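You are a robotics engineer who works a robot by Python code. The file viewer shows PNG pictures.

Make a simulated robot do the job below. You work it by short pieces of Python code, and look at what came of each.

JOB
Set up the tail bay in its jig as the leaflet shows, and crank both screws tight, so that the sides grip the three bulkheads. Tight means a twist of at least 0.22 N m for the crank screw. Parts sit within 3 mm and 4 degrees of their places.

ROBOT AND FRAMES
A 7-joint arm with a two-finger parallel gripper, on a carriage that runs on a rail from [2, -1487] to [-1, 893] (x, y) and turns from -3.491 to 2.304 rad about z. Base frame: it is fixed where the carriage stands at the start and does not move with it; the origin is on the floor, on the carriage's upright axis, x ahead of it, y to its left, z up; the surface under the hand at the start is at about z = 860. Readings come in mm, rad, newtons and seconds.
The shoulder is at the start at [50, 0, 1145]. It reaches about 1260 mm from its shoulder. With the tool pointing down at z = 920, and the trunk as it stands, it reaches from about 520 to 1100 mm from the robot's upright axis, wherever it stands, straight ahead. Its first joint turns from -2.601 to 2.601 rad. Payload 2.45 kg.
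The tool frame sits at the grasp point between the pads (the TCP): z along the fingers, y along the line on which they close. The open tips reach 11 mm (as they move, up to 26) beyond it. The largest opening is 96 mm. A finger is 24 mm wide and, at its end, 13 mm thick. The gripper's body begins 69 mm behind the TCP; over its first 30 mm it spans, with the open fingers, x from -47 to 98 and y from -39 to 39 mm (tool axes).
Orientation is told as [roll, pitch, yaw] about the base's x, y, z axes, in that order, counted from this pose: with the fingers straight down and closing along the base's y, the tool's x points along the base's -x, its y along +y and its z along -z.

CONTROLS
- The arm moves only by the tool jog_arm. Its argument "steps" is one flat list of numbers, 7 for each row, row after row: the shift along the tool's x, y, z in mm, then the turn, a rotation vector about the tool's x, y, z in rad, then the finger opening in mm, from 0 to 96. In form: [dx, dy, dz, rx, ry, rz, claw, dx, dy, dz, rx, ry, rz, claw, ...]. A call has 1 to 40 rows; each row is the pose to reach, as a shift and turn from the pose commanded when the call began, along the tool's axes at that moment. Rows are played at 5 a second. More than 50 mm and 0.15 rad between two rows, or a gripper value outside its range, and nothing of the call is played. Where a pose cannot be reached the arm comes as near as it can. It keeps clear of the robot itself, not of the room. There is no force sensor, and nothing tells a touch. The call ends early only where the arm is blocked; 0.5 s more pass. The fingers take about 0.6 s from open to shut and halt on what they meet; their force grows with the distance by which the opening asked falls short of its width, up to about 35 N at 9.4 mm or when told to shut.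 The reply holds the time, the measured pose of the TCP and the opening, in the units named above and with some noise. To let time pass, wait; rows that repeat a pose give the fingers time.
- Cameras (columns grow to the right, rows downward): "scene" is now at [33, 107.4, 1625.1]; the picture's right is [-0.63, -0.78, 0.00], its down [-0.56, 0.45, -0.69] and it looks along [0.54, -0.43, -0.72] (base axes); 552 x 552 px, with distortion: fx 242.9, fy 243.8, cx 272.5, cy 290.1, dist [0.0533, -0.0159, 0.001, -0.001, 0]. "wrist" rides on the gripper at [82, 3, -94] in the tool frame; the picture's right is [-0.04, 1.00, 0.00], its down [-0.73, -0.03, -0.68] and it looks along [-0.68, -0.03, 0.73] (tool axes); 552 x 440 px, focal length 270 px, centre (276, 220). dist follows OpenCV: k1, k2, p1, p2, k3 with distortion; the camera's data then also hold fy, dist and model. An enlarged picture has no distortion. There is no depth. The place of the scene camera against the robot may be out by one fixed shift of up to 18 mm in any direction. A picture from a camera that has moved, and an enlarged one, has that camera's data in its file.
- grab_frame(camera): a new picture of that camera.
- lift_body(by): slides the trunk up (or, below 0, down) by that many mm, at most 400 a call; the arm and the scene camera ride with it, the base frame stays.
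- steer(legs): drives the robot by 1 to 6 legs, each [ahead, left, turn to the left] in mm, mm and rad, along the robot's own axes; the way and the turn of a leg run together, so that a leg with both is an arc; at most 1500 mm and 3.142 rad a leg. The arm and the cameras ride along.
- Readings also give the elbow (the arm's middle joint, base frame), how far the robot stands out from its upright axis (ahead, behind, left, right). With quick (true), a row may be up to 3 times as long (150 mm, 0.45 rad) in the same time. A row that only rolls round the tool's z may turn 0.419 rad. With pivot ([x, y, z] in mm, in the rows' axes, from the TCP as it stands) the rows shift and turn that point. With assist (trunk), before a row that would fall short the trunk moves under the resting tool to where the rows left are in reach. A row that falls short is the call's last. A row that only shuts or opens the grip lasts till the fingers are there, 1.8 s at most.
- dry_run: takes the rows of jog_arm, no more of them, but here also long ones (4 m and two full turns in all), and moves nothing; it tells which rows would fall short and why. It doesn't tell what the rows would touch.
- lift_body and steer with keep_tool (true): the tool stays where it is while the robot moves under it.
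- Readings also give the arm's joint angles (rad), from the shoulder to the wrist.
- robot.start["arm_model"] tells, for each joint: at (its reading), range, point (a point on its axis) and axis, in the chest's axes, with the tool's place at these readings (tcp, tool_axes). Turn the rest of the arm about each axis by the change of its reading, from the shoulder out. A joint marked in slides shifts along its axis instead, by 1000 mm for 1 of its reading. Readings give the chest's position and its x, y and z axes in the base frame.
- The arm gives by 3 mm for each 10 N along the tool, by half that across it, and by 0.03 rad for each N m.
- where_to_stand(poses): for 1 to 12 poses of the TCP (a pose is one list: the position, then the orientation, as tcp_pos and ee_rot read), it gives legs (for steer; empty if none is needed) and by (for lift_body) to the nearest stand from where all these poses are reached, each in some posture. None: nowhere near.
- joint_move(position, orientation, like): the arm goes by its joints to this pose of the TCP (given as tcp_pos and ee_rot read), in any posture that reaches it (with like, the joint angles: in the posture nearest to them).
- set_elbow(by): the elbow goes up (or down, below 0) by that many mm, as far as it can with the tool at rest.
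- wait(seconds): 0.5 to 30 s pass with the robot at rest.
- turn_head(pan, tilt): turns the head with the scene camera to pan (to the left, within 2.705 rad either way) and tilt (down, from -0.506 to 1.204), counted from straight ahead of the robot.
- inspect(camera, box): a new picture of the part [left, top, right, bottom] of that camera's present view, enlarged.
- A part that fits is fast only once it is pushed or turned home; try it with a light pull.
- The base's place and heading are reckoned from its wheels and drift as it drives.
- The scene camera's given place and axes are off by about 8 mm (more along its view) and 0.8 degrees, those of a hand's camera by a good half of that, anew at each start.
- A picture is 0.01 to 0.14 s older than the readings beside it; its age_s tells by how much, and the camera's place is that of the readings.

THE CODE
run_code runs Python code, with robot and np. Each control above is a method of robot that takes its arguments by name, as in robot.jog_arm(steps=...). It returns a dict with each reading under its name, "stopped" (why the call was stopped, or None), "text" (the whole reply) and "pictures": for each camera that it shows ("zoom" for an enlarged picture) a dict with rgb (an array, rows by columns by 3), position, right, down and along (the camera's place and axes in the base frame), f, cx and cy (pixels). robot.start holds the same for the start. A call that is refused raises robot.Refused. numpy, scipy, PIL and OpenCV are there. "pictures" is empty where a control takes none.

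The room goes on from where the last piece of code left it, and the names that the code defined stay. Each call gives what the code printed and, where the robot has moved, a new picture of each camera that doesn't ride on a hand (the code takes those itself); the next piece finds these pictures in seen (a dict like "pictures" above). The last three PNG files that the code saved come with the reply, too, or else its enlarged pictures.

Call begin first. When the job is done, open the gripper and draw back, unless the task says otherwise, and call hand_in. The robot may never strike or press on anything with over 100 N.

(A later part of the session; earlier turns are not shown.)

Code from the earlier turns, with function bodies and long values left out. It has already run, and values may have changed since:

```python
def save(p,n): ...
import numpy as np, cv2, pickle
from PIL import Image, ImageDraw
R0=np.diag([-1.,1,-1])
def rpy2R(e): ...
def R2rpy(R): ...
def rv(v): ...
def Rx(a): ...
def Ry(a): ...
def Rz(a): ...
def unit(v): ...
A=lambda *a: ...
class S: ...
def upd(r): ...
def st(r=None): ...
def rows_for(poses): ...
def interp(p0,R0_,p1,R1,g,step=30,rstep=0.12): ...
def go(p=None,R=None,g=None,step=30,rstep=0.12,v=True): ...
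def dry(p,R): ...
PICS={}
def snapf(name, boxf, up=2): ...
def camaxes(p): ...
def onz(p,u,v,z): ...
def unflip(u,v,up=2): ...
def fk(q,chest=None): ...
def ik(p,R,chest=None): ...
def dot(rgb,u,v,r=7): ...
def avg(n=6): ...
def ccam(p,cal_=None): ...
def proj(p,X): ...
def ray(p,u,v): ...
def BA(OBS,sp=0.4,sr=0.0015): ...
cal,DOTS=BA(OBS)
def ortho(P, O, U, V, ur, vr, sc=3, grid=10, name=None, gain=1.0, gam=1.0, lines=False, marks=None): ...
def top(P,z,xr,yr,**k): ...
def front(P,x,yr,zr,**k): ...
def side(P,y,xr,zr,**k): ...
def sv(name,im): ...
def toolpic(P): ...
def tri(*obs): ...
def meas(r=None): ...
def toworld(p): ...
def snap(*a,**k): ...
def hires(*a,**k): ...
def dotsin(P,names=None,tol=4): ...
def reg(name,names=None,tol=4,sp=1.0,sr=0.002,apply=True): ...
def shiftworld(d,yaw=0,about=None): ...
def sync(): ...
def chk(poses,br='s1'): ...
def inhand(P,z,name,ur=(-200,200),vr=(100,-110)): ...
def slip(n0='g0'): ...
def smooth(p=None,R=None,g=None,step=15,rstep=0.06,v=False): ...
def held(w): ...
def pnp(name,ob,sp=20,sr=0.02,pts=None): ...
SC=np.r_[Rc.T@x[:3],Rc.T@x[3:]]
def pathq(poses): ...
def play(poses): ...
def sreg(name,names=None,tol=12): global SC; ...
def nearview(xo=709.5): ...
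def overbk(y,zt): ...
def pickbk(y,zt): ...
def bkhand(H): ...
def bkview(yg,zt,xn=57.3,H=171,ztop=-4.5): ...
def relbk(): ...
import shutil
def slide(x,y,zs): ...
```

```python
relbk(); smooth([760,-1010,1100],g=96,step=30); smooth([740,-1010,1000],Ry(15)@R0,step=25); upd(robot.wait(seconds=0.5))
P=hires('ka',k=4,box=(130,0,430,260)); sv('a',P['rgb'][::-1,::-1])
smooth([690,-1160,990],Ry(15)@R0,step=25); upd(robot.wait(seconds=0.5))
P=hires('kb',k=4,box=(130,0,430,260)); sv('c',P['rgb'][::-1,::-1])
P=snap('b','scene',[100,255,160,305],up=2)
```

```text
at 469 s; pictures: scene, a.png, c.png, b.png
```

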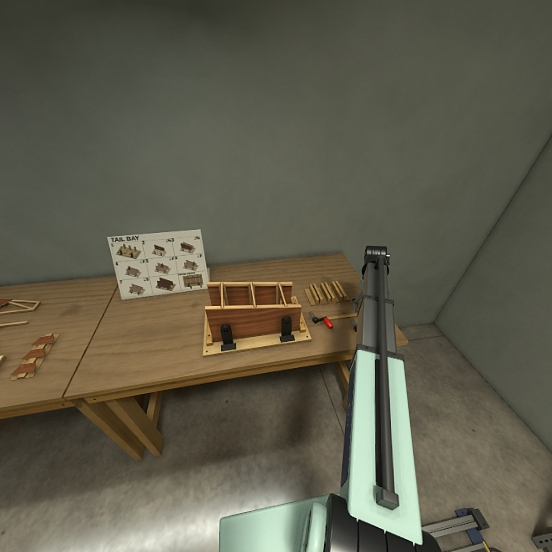

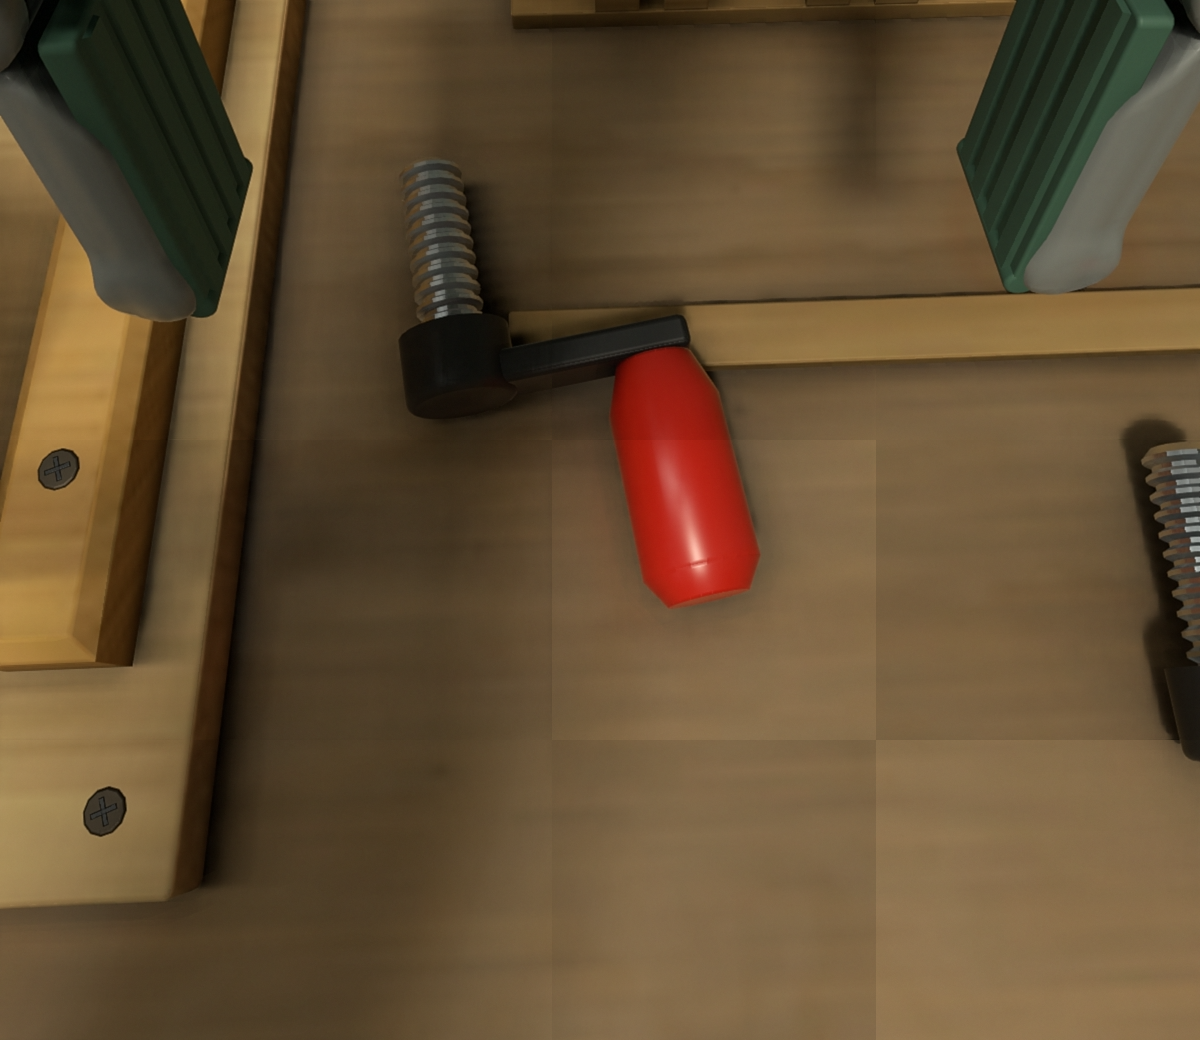

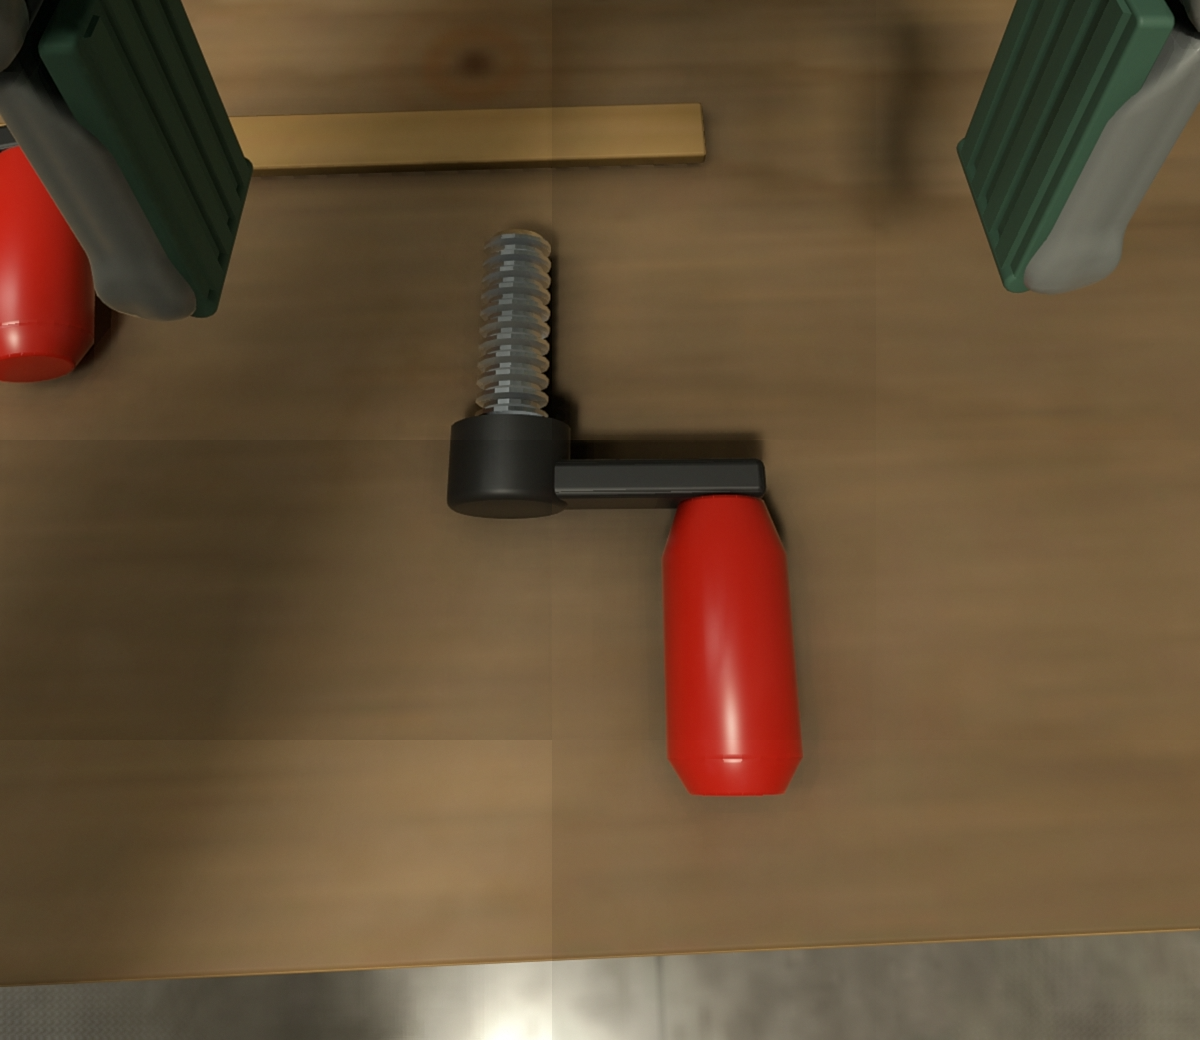

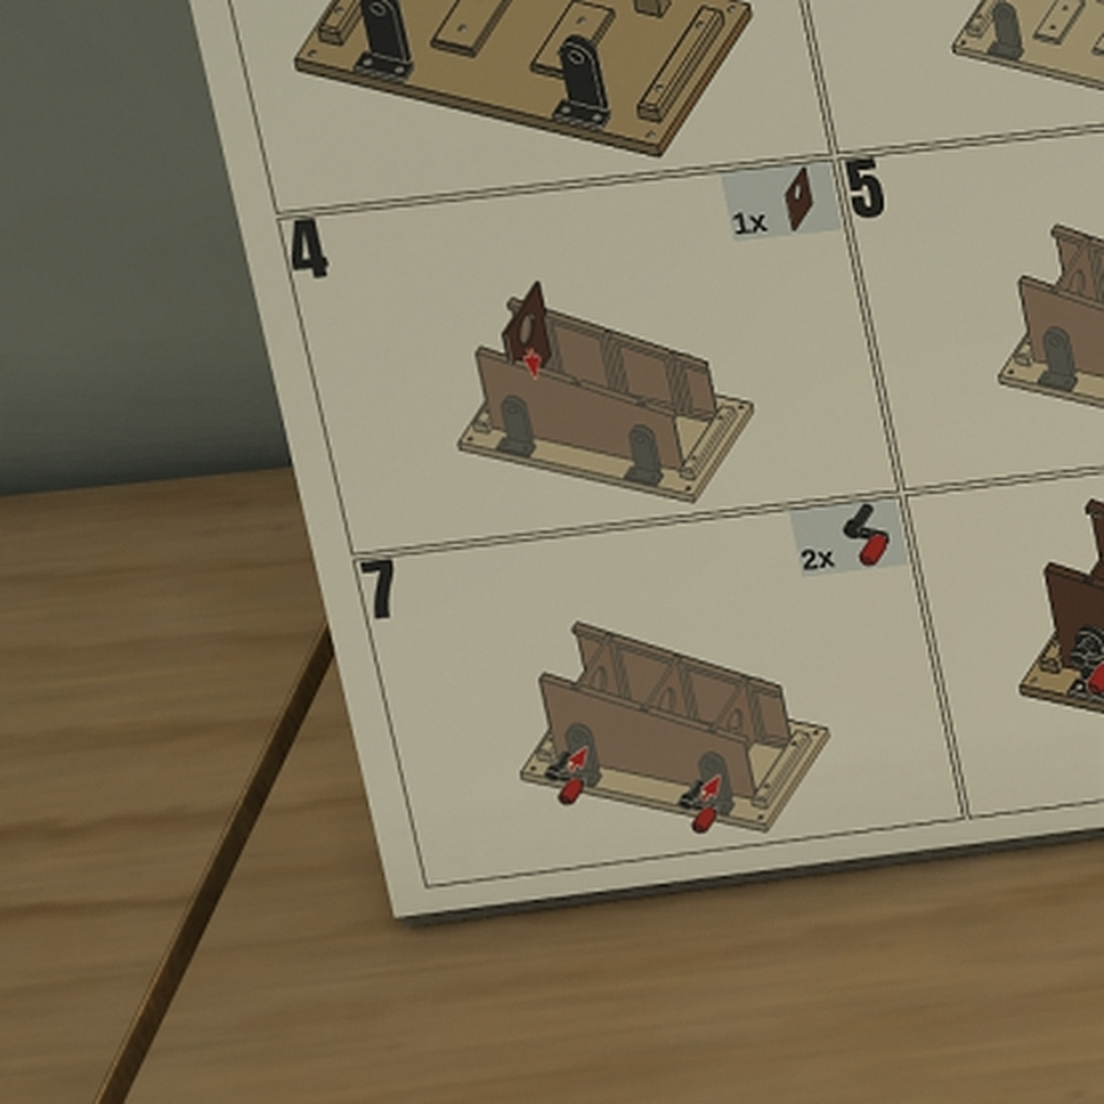

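```python
sv('a',np.hstack([top('ka',872.5,(695,825),(-945,-1055),sc=7,grid=5,gam=0.7),top('kb',872.5,(610,740),(-1110,-1210),sc=7,grid=5,gam=0.7)]))
P=hires('kc',k=6,box=(230,130,330,210)); sv('c',P['rgb'][::-1,::-1])
print(PICS['ka']['position'],PICS['kb']['position'])
```

```text
[  686.4 -1007.1  1112. ] [  634.6 -1156.1  1101.6]
at 469 s; pictures: a.png, c.png
```

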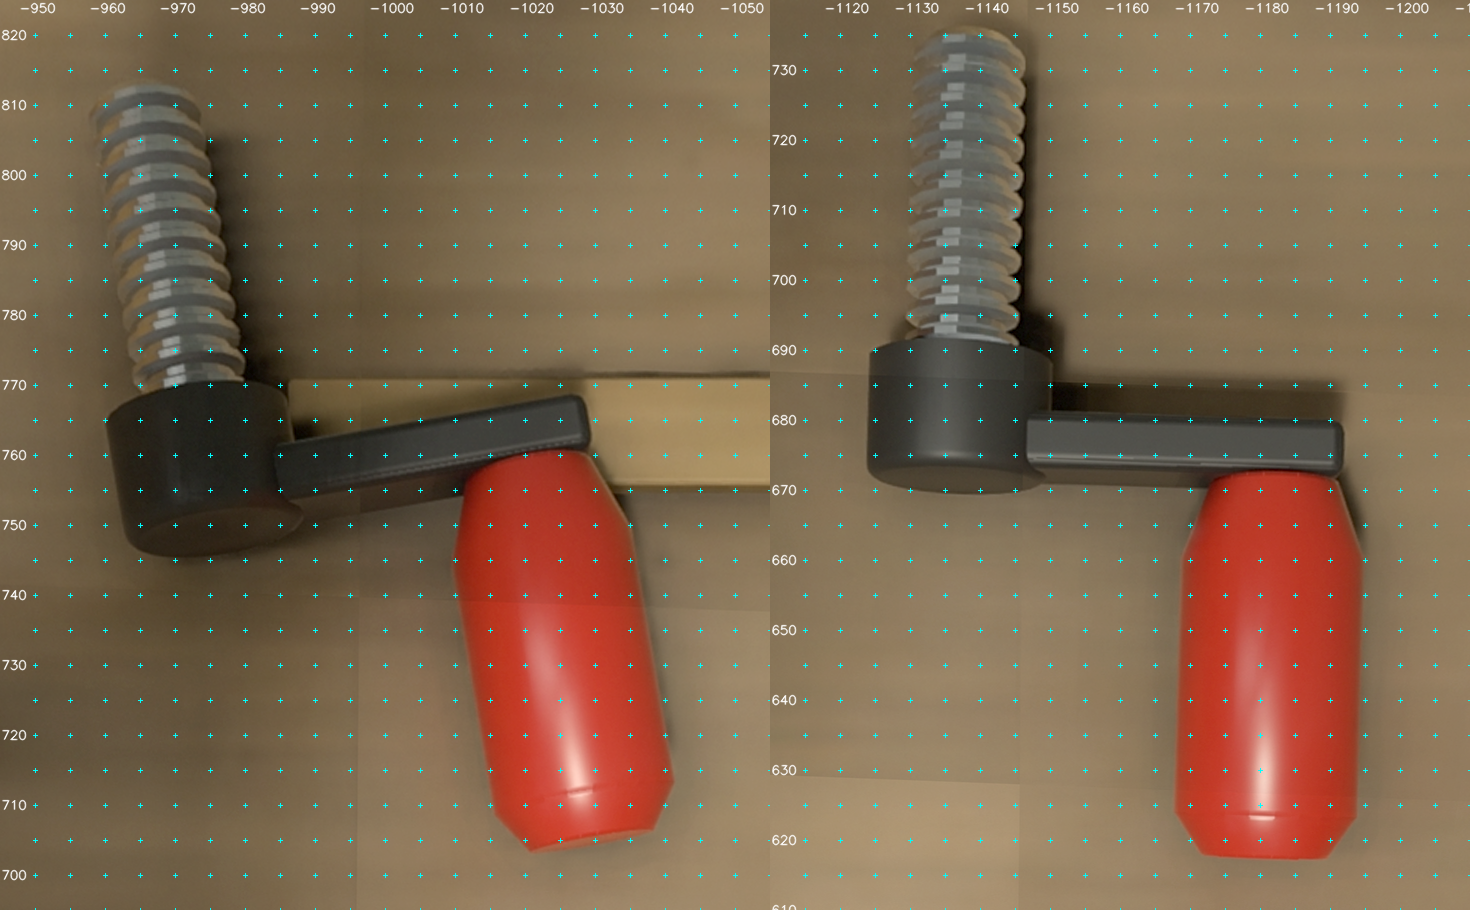

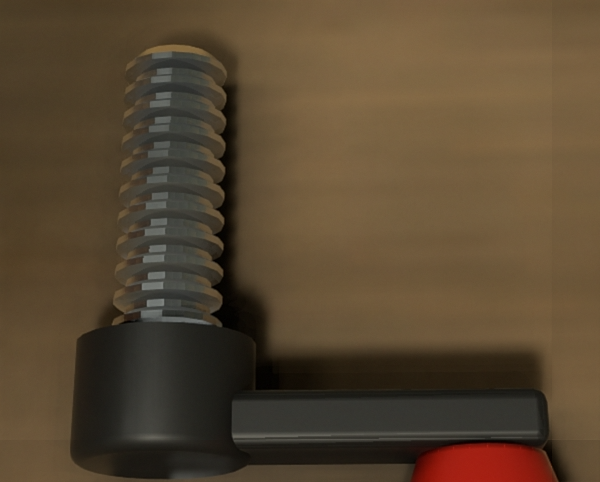

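```python
RK=Rz(8.3)@R0
smooth([731,-1024.4,960],RK,g=48,step=25); smooth([731,-1024.4,920],step=15); upd(robot.wait(seconds=0.5)); st()
P=hires('t',k=3,box=(130,0,500,300)); ortho(toolpic(P),(0,0,47.5),(0,1,0),(1,0,0),(-30,80),(45,-100),sc=6,grid=5,gam=0.7,name='a')
```

```text
t 473.1 tcp [  731.3 -1024.4   919.3] rpy [ 0.115 -0.115  8.079] g 47.7 dp [ 0.3  0.  -0.7] dR [ 0.13  -0.097 -0.221] q [0.311, 1.487, 0.131, 0.131, 0.002, -1.484, -0.471] stop None
at 473 s; pictures: scene, a.png
```

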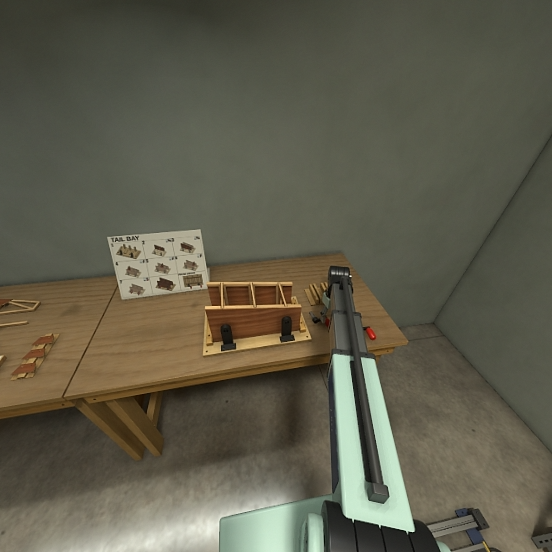

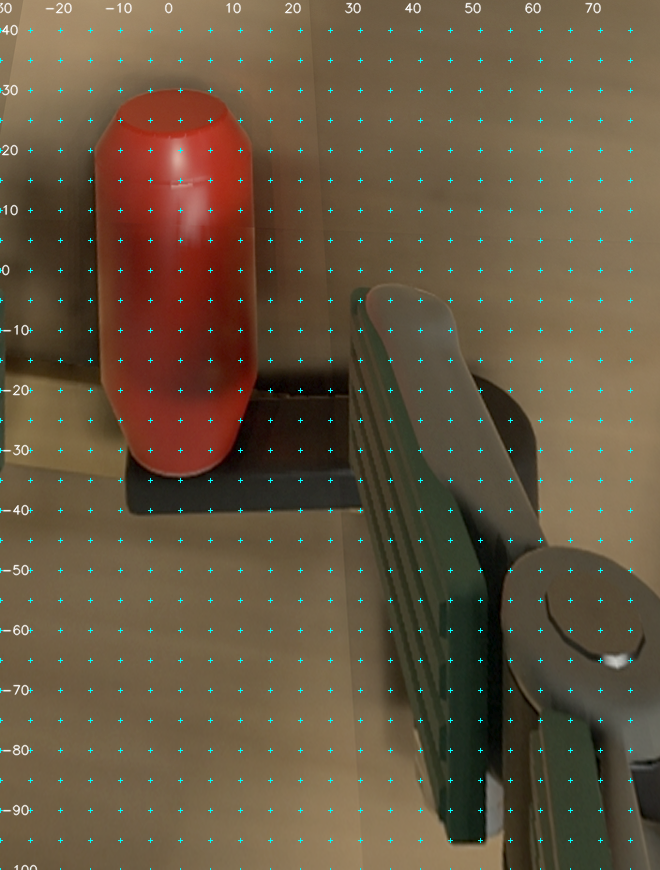

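```python
RK=Rz(9)@R0
smooth([731.5,-1025.3,889],RK,g=38,step=8); go(g=28,v=False); go(g=0,v=False); upd(robot.wait(seconds=0.8)); st()
hires('k0',k=2)
smooth([731.5,-1025.3,904],step=4); upd(robot.wait(seconds=1)); st(); hires('k1',k=2)
sv('a',np.vstack([PICS['k0']['rgb'][100:600],PICS['k1']['rgb'][100:600]])); snap('b','scene',[290,280,382,372])
```

```text
t 476.5 tcp [  731.9 -1023.9   890. ] rpy [ 0.057 -0.172  9.225] g 25.4 dp [0.4 1.4 1. ] dR [ 0.084 -0.161  0.225] q [0.311, 1.445, 0.133, 0.133, 0.002, -1.442, -0.489] stop None
t 479.0 tcp [  731.9 -1024.    903.7] rpy [ 0.057 -0.057  9.225] g 25.4 dp [ 0.4  1.3 -0.3] dR [ 0.066 -0.047  0.225] q [0.309, 1.464, 0.131, 0.131, 0.002, -1.463, -0.487] stop None
at 479 s; pictures: scene, a.png, b.png
```

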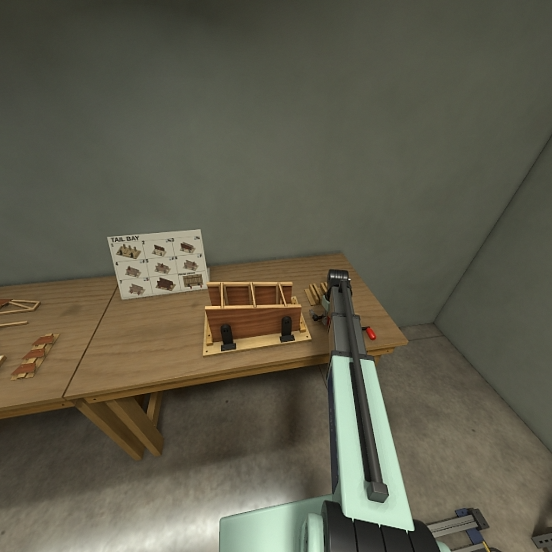

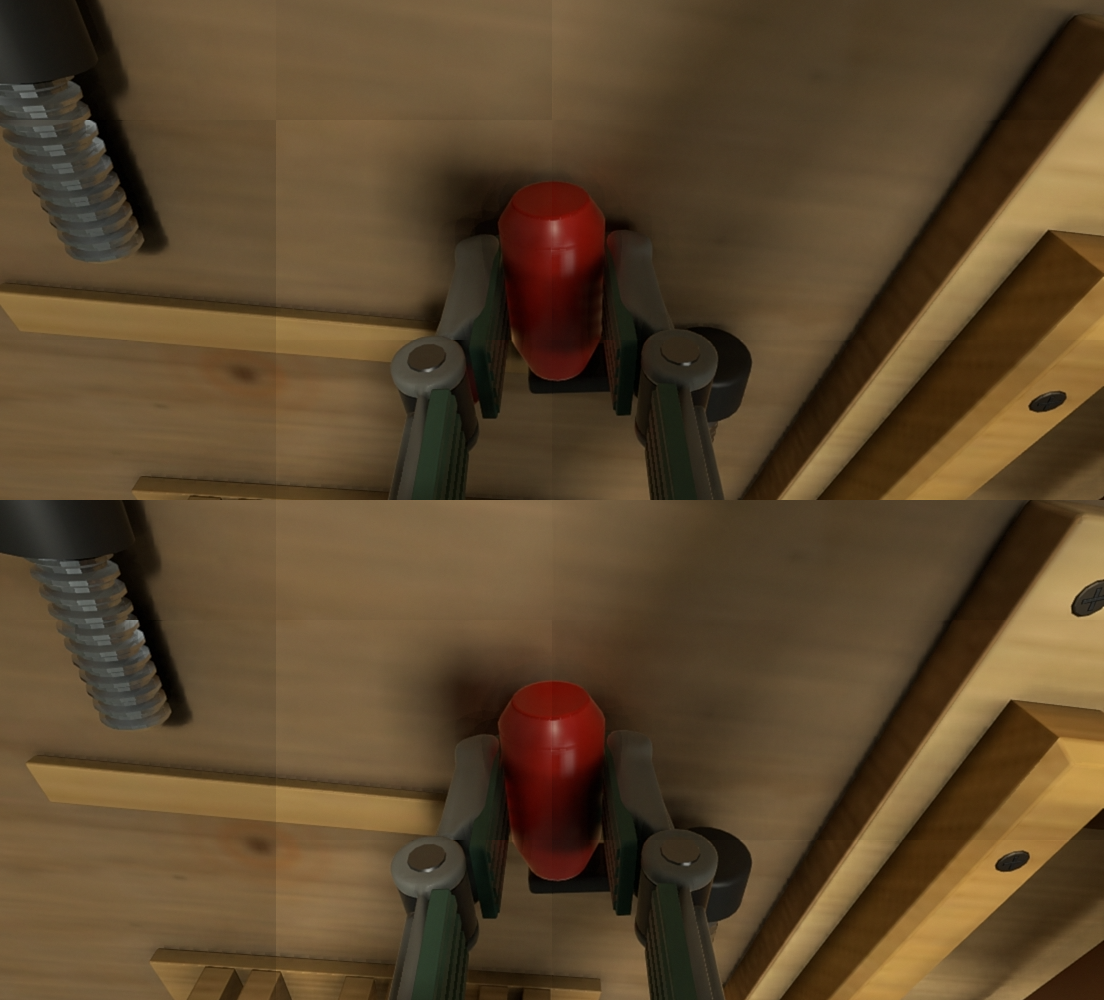

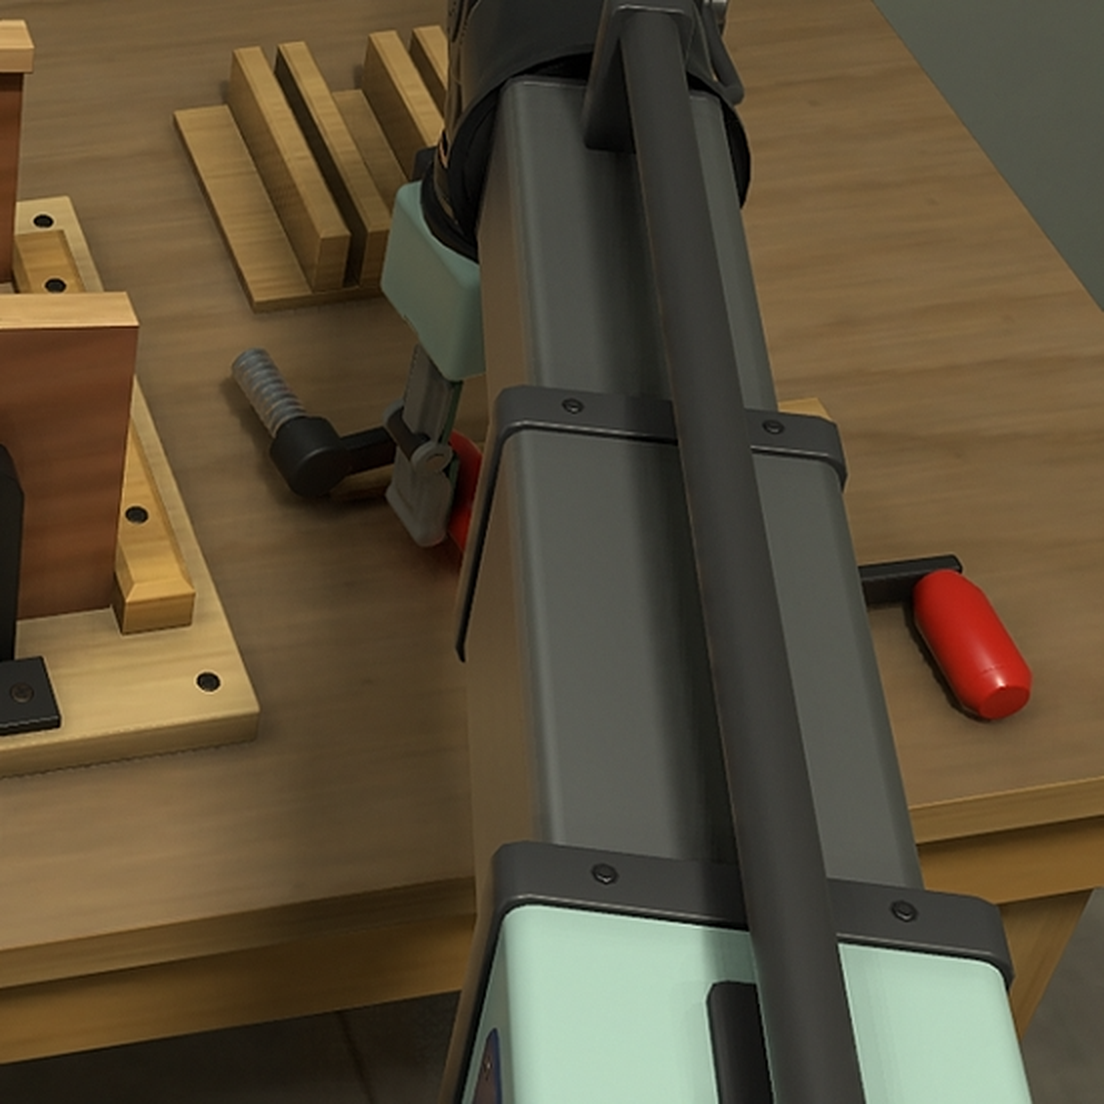

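```python
smooth([640,-1030,904],R0,step=14); held(25.4); smooth([599,-1030,900],step=10); smooth([599,-1030,888.3],step=3); st()
go(g=22,v=False); go(g=30,v=False); go(g=44,v=False); upd(robot.wait(seconds=0.5)); smooth([599,-1030,930],step=12); smooth([610,-1010,980],Ry(10)@R0,g=96,step=20); upd(robot.wait(seconds=0.5))
P=hires('t',k=3,box=(100,0,460,260)); top(P,872.5,(555,700),(-955,-1065),sc=7,grid=5,gam=0.7,name='a')
```

```text
t 484.7 tcp [  598.6 -1028.6   890.2] rpy [ 0.057 -0.057 -0.057] g 25.4 dp [-0.4  1.4  1.9] dR [ 0.057 -0.057 -0.057] q [0.389, 1.419, 0.072, 0.072, 0.0, -1.417, -0.407] stop None
at 491 s; pictures: scene, a.png
```

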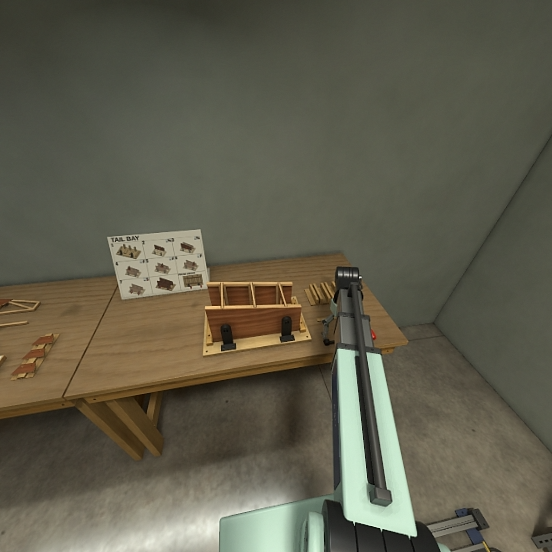

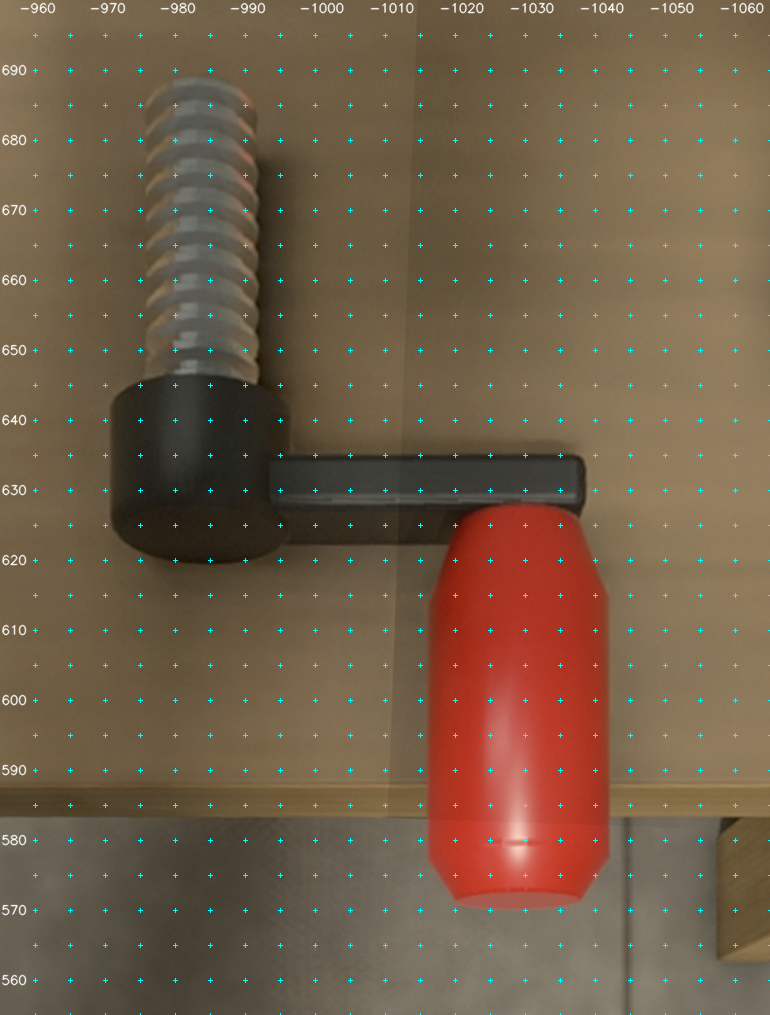

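```python
smooth([600,-1010,1130],R0,step=30); smooth([600,-560,1140],step=40)
r=upd(robot.steer(legs=[[0,-460,0]])); sync(); print(r['chest position'],r['chest axes'],S.p)
upd(robot.turn_head(pan=0.55,tilt=0.8))
RX=Ry(-90)@Rz(180)@R0
def RXp(phi): return Rx(phi)@RX
chk([([560,-900,1120],Rz(90)@R0),([560,-900,1120],Rz(179)@R0),([560,-820,1020],RX),([580,-826,963],RX),([580,-585,963],RX),([520,-1029,874],RX),([590,-1029,874],RX),([570,-1029,930],RX),([570,-980,960],RX)])
```

```text
[2.8, -1257.2, 1197.4] [[0.9997, -0.0254, 0.0002], [0.0254, 0.9997, 0.0001], [-0.0002, -0.0001, 1.0]] [  602.1 -1027.2  1141.7]
[ 560 -900 1120] -0.614 1.792 636 [-0.    -1.792 -0.957]
[ 560 -900 1120] -0.614 1.792 636 [ 0.    -1.792 -2.51 ]
[ 560 -820 1020] -0.985 1.245 554 [-1.78  -1.019 -1.186]
[ 580 -826  963] -0.947 1.155 581 [-1.853 -1.007 -1.073]
[ 580 -585  963] -1.138 1.264 777 [-1.709 -1.16  -1.235]
[  520 -1029   874] -0.74 0.809 469 [-2.218 -1.007 -0.615]
[  590 -1029   874] -0.62 0.883 509 [-2.298 -0.891 -0.615]
[  570 -1029   930] -0.65 0.954 463 [-2.221 -0.864 -0.707]
[ 570 -980  960] -0.746 1.045 473 [-2.069 -0.882 -0.863]
at 502 s; pictures: scene
```

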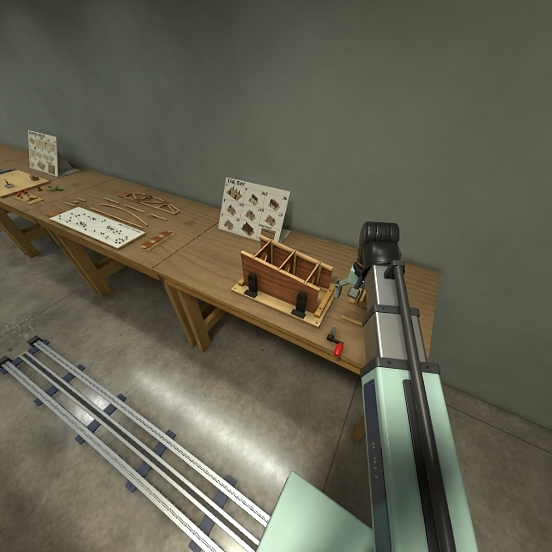

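```python
r=upd(robot.steer(legs=[[0,-80,0]])); sync(); print(r['chest position'],S.p)
smooth([560,-920,1130],Rz(90)@R0,step=35,rstep=0.14); smooth([560,-850,1130],Rz(179.9)@R0,step=35,rstep=0.14)
smooth([560,-826,1020],RX,step=35,rstep=0.12)
for n,p in (('hR0',[560,-826,1000]),('hR1',[600,-826,935]),('hL1',[600,-585,935]),('hL0',[560,-585,1000]),('hM',[530,-706,990])):
    smooth(p,step=30); upd(robot.wait(seconds=0.5)); hires(n,k=3,box=(0,0,552,350)); reg(n,tol=6,sp=1.5,sr=0.002)
sv('a',PICS['hR1']['rgb']); sv('c',PICS['hM']['rgb']); snap('b','scene',[230,225,350,345])
```

```text
[1.7, -1334.8, 1197.1] [  602.7 -1106.5  1142.7]
reg hR0 ['CNR', 'SRN'] d [-2.319 -0.754 -0.947] [-0.016  0.057 -0.007] res 0.02 | tool vs cmd [-0.797 -1.323 -0.189] [0.206 0.188 0.087]
reg: too few {'SRN': (1073.7804041162863, 442.6166082373423)}
reg: too few {'SLN': (599.87110911898, 455.8769827929678)}
reg hL0 ['CNL', 'SLN'] d [-0.468 -0.477  0.073] [-0.012 -0.003 -0.003] res 0.02 | tool vs cmd [-0.705  0.267 -2.435] [0.221 0.228 0.142]
reg hM ['CNL', 'CNR', 'SLN', 'SRF', 'SRN'] d [-2.882 -0.287 -2.215] [-0.008 -0.284 -0.056] res 3.97 | tool vs cmd [-1.618 -0.755 -1.776] [ 0.086 -0.11   0.005]
at 526 s; pictures: scene, a.png, c.png, b.png
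```

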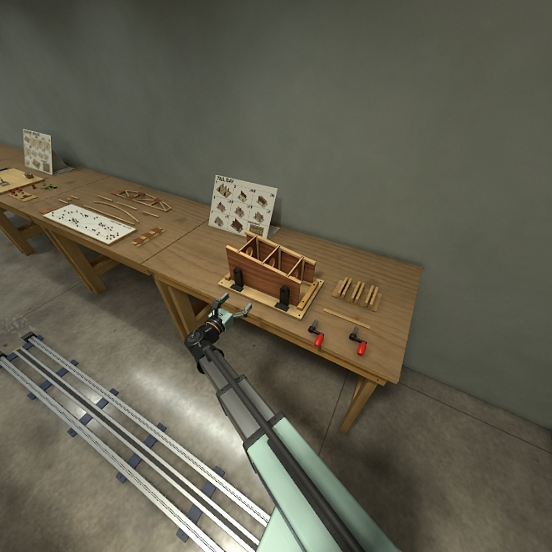

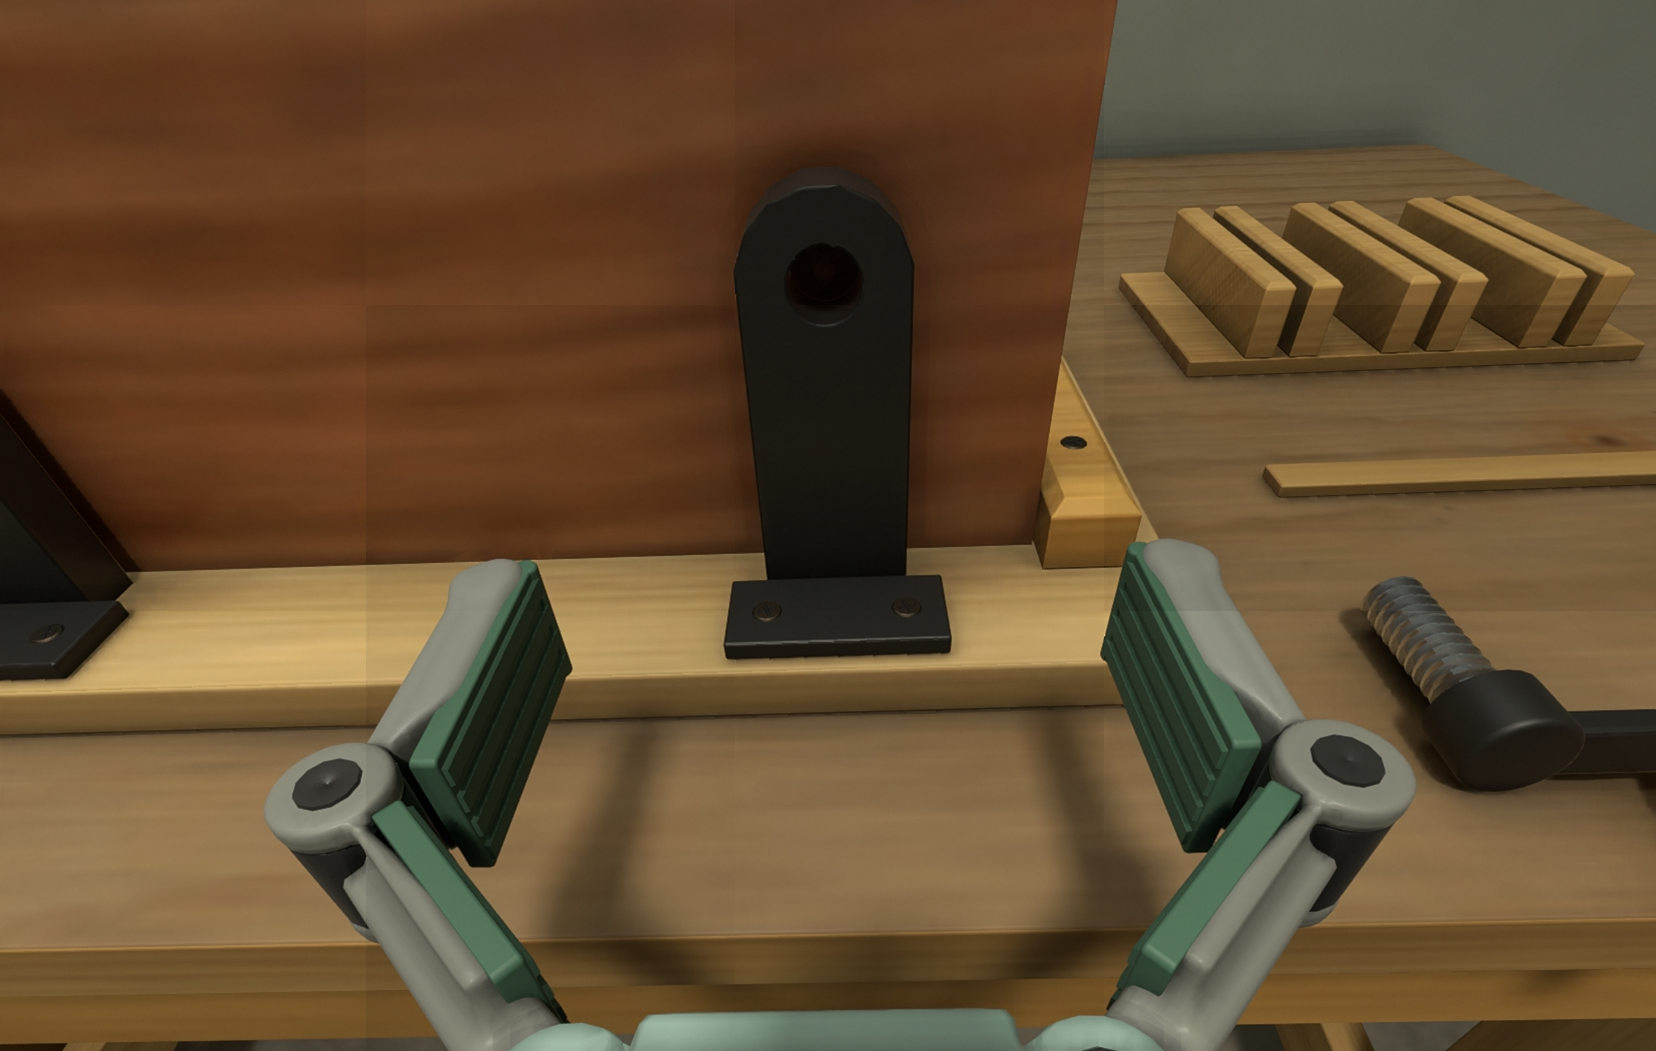

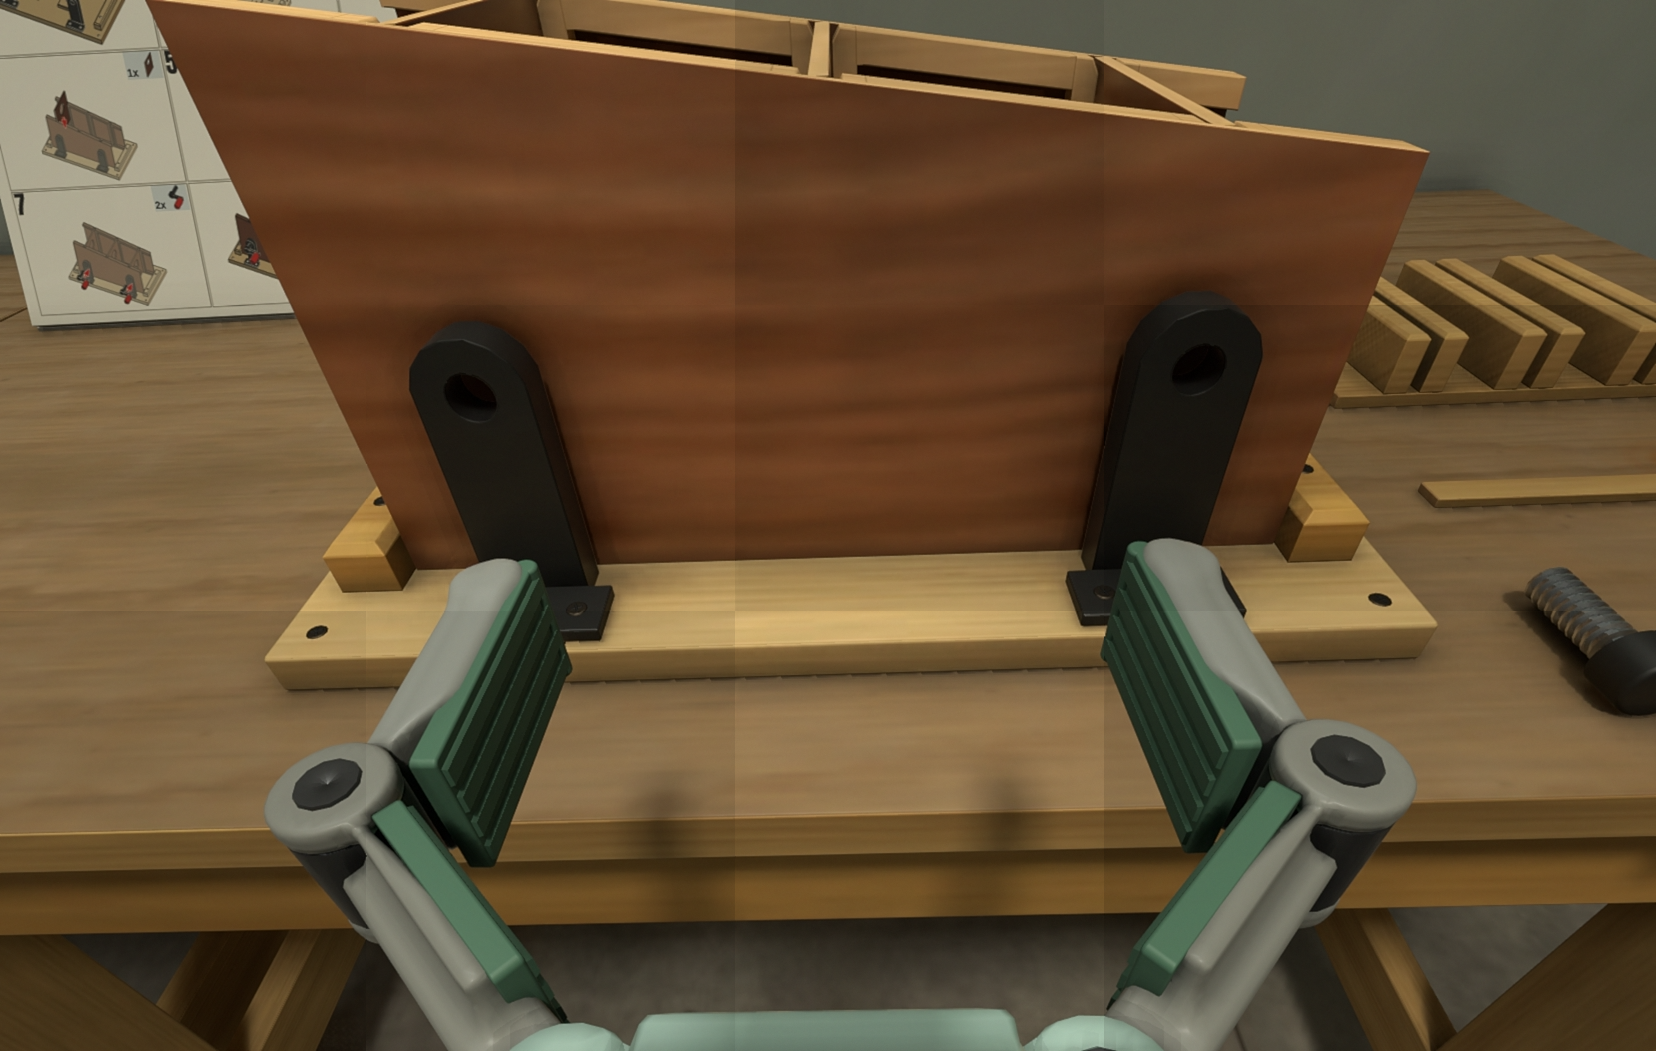

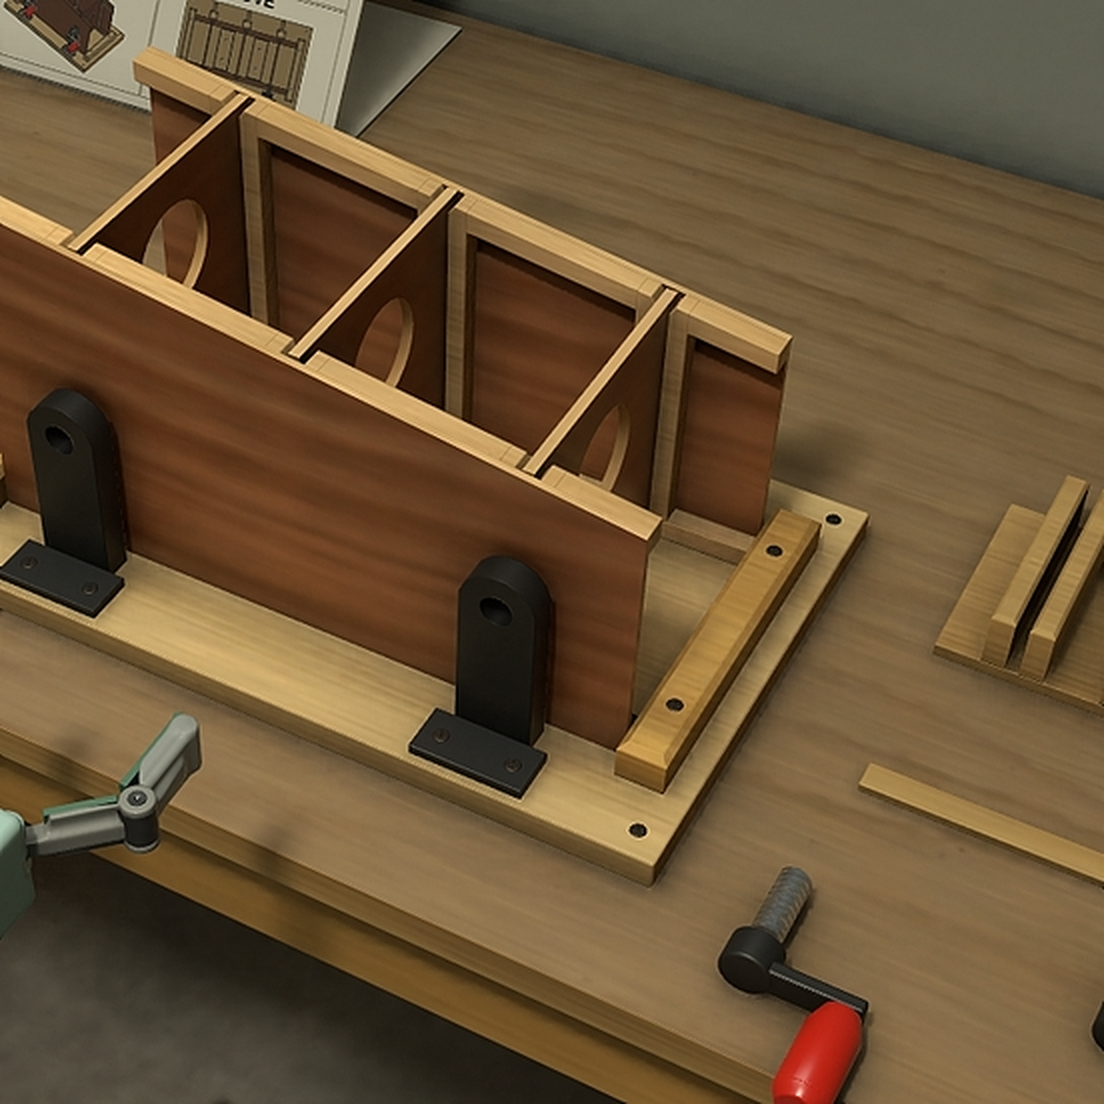

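```python
reg('hM',names='CNL CNR',tol=6,sp=2,sr=0.001); sreg('b',tol=25)
xo=687.3
def hole(n,y,x=xo): return front(n,x,(y+25,y-25),(935,990),sc=6,grid=5,gam=0.5,gain=1.3)
sv('a',np.vstack([np.hstack([hole(n,-585) for n in('hL0','hL1','hM','b','j1')]),np.hstack([hole(n,-826) for n in('hR0','hR1','hM','b','j1')])]))
```

```text
reg hM ['CNL', 'CNR'] d [-0.27  -0.033  0.033] [ 0.006  0.001 -0.006] res 0.0 | tool vs cmd [-1.889 -0.788 -1.743] [ 0.093 -0.11  -0.   ]
['SRF']
pnp [0.413 3.118 1.33 ] [ 0.156 -0.08   0.139] 0.014146425452736366
at 526 s; pictures: a.png
```

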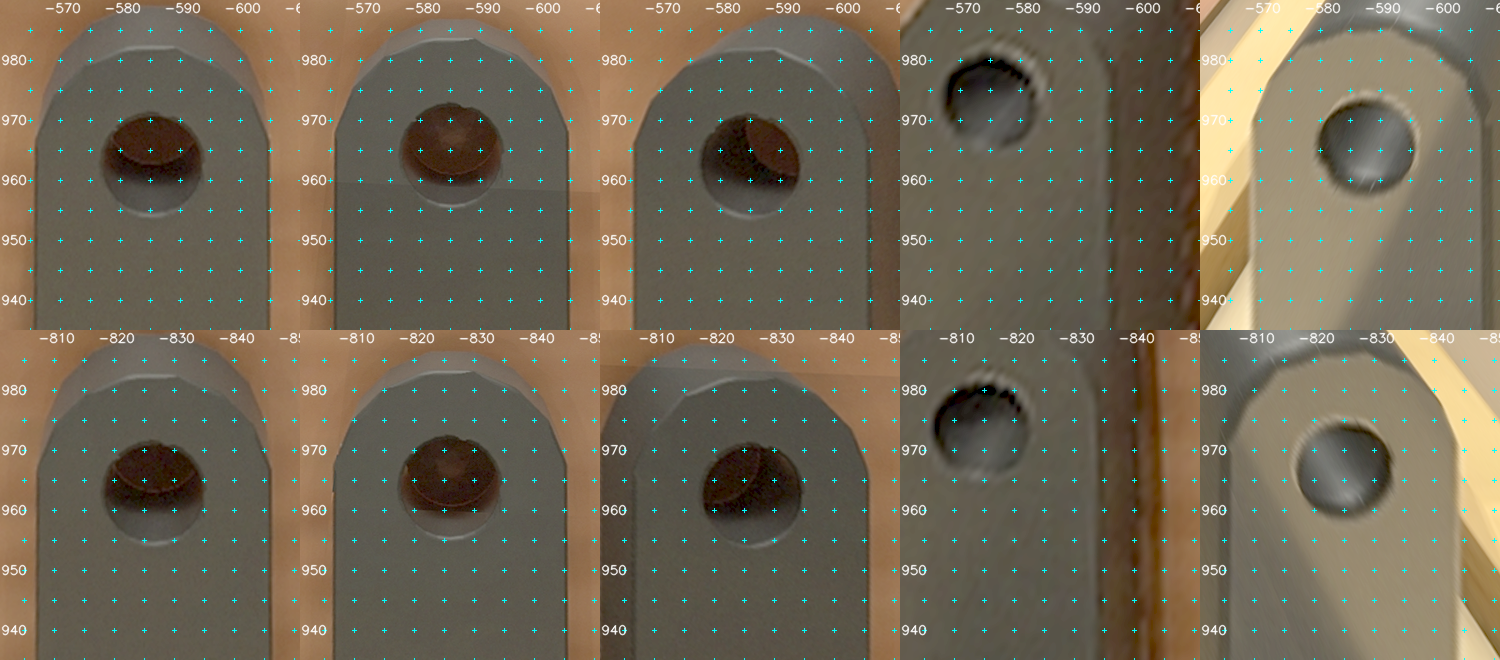

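```python
P=snap('b','scene',[210,225,340,355],sv=False)
ob0={n:np.array(dot(PICS['b']['rgb'],*(proj(P,DOTS[n])+A(0,0)),r=14))+0.5 for n in()}
# seed with the previous zoom, whose dots I read by eye
snap('b','scene',[230,225,350,345],sv=False)
ob={n:np.array(dot(PICS['b']['rgb'],u/2,v/2,9))+0.5 for n,(u,v) in dict(CFR=(833,519),SRF=(774,550),SRN=(674,705),CNR=(638,830)).items()}
x=pnp('b',ob,sp=10,sr=0.01); Rc=camaxes(PICS['b']); SC=SC+np.r_[Rc.T@x[:3],Rc.T@x[3:]]
snap('b','scene',[210,225,340,355],sv=False); sreg('b',tol=15); print(SC)
HL=A(687.3,-585.3,962.7); HR=A(687.3,-826.4,962.7)
smooth([530,-960,930],g=46,step=35); smooth([530,-1029,876],step=20); upd(robot.wait(seconds=0.5)); st()
P=hires('t',k=3,box=(90,80,400,350)); sv('c',P['rgb'])
ortho(toolpic(P),(0,0,41.5),(0,1,0),(1,0,0),(-30,30),(30,-30),sc=8,grid=5,gam=0.7,name='a')
```

```text
pnp [-6.235 -9.194 -1.252] [-0.349  0.065 -0.132] 0.03858211401984591
['CFR', 'CNL', 'CNR', 'SRF', 'SRN']
pnp [-0.423 -1.605  0.23 ] [ 0.129  0.013 -0.03 ] 0.10920338433760436
[ 21.067   8.661 -12.933   0.014   0.002   0.007]
t 531.4 tcp [  529.3 -1028.7   875.5] rpy [-53.056  89.782 126.967] g 46.2 dp [-0.7  0.3 -0.5] dR [0.174 0.131 0.023] q [-0.894, 0.897, 0.028, 0.028, -2.056, -1.038, -0.761] stop None
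at 531 s; pictures: scene, c.png, a.png
```

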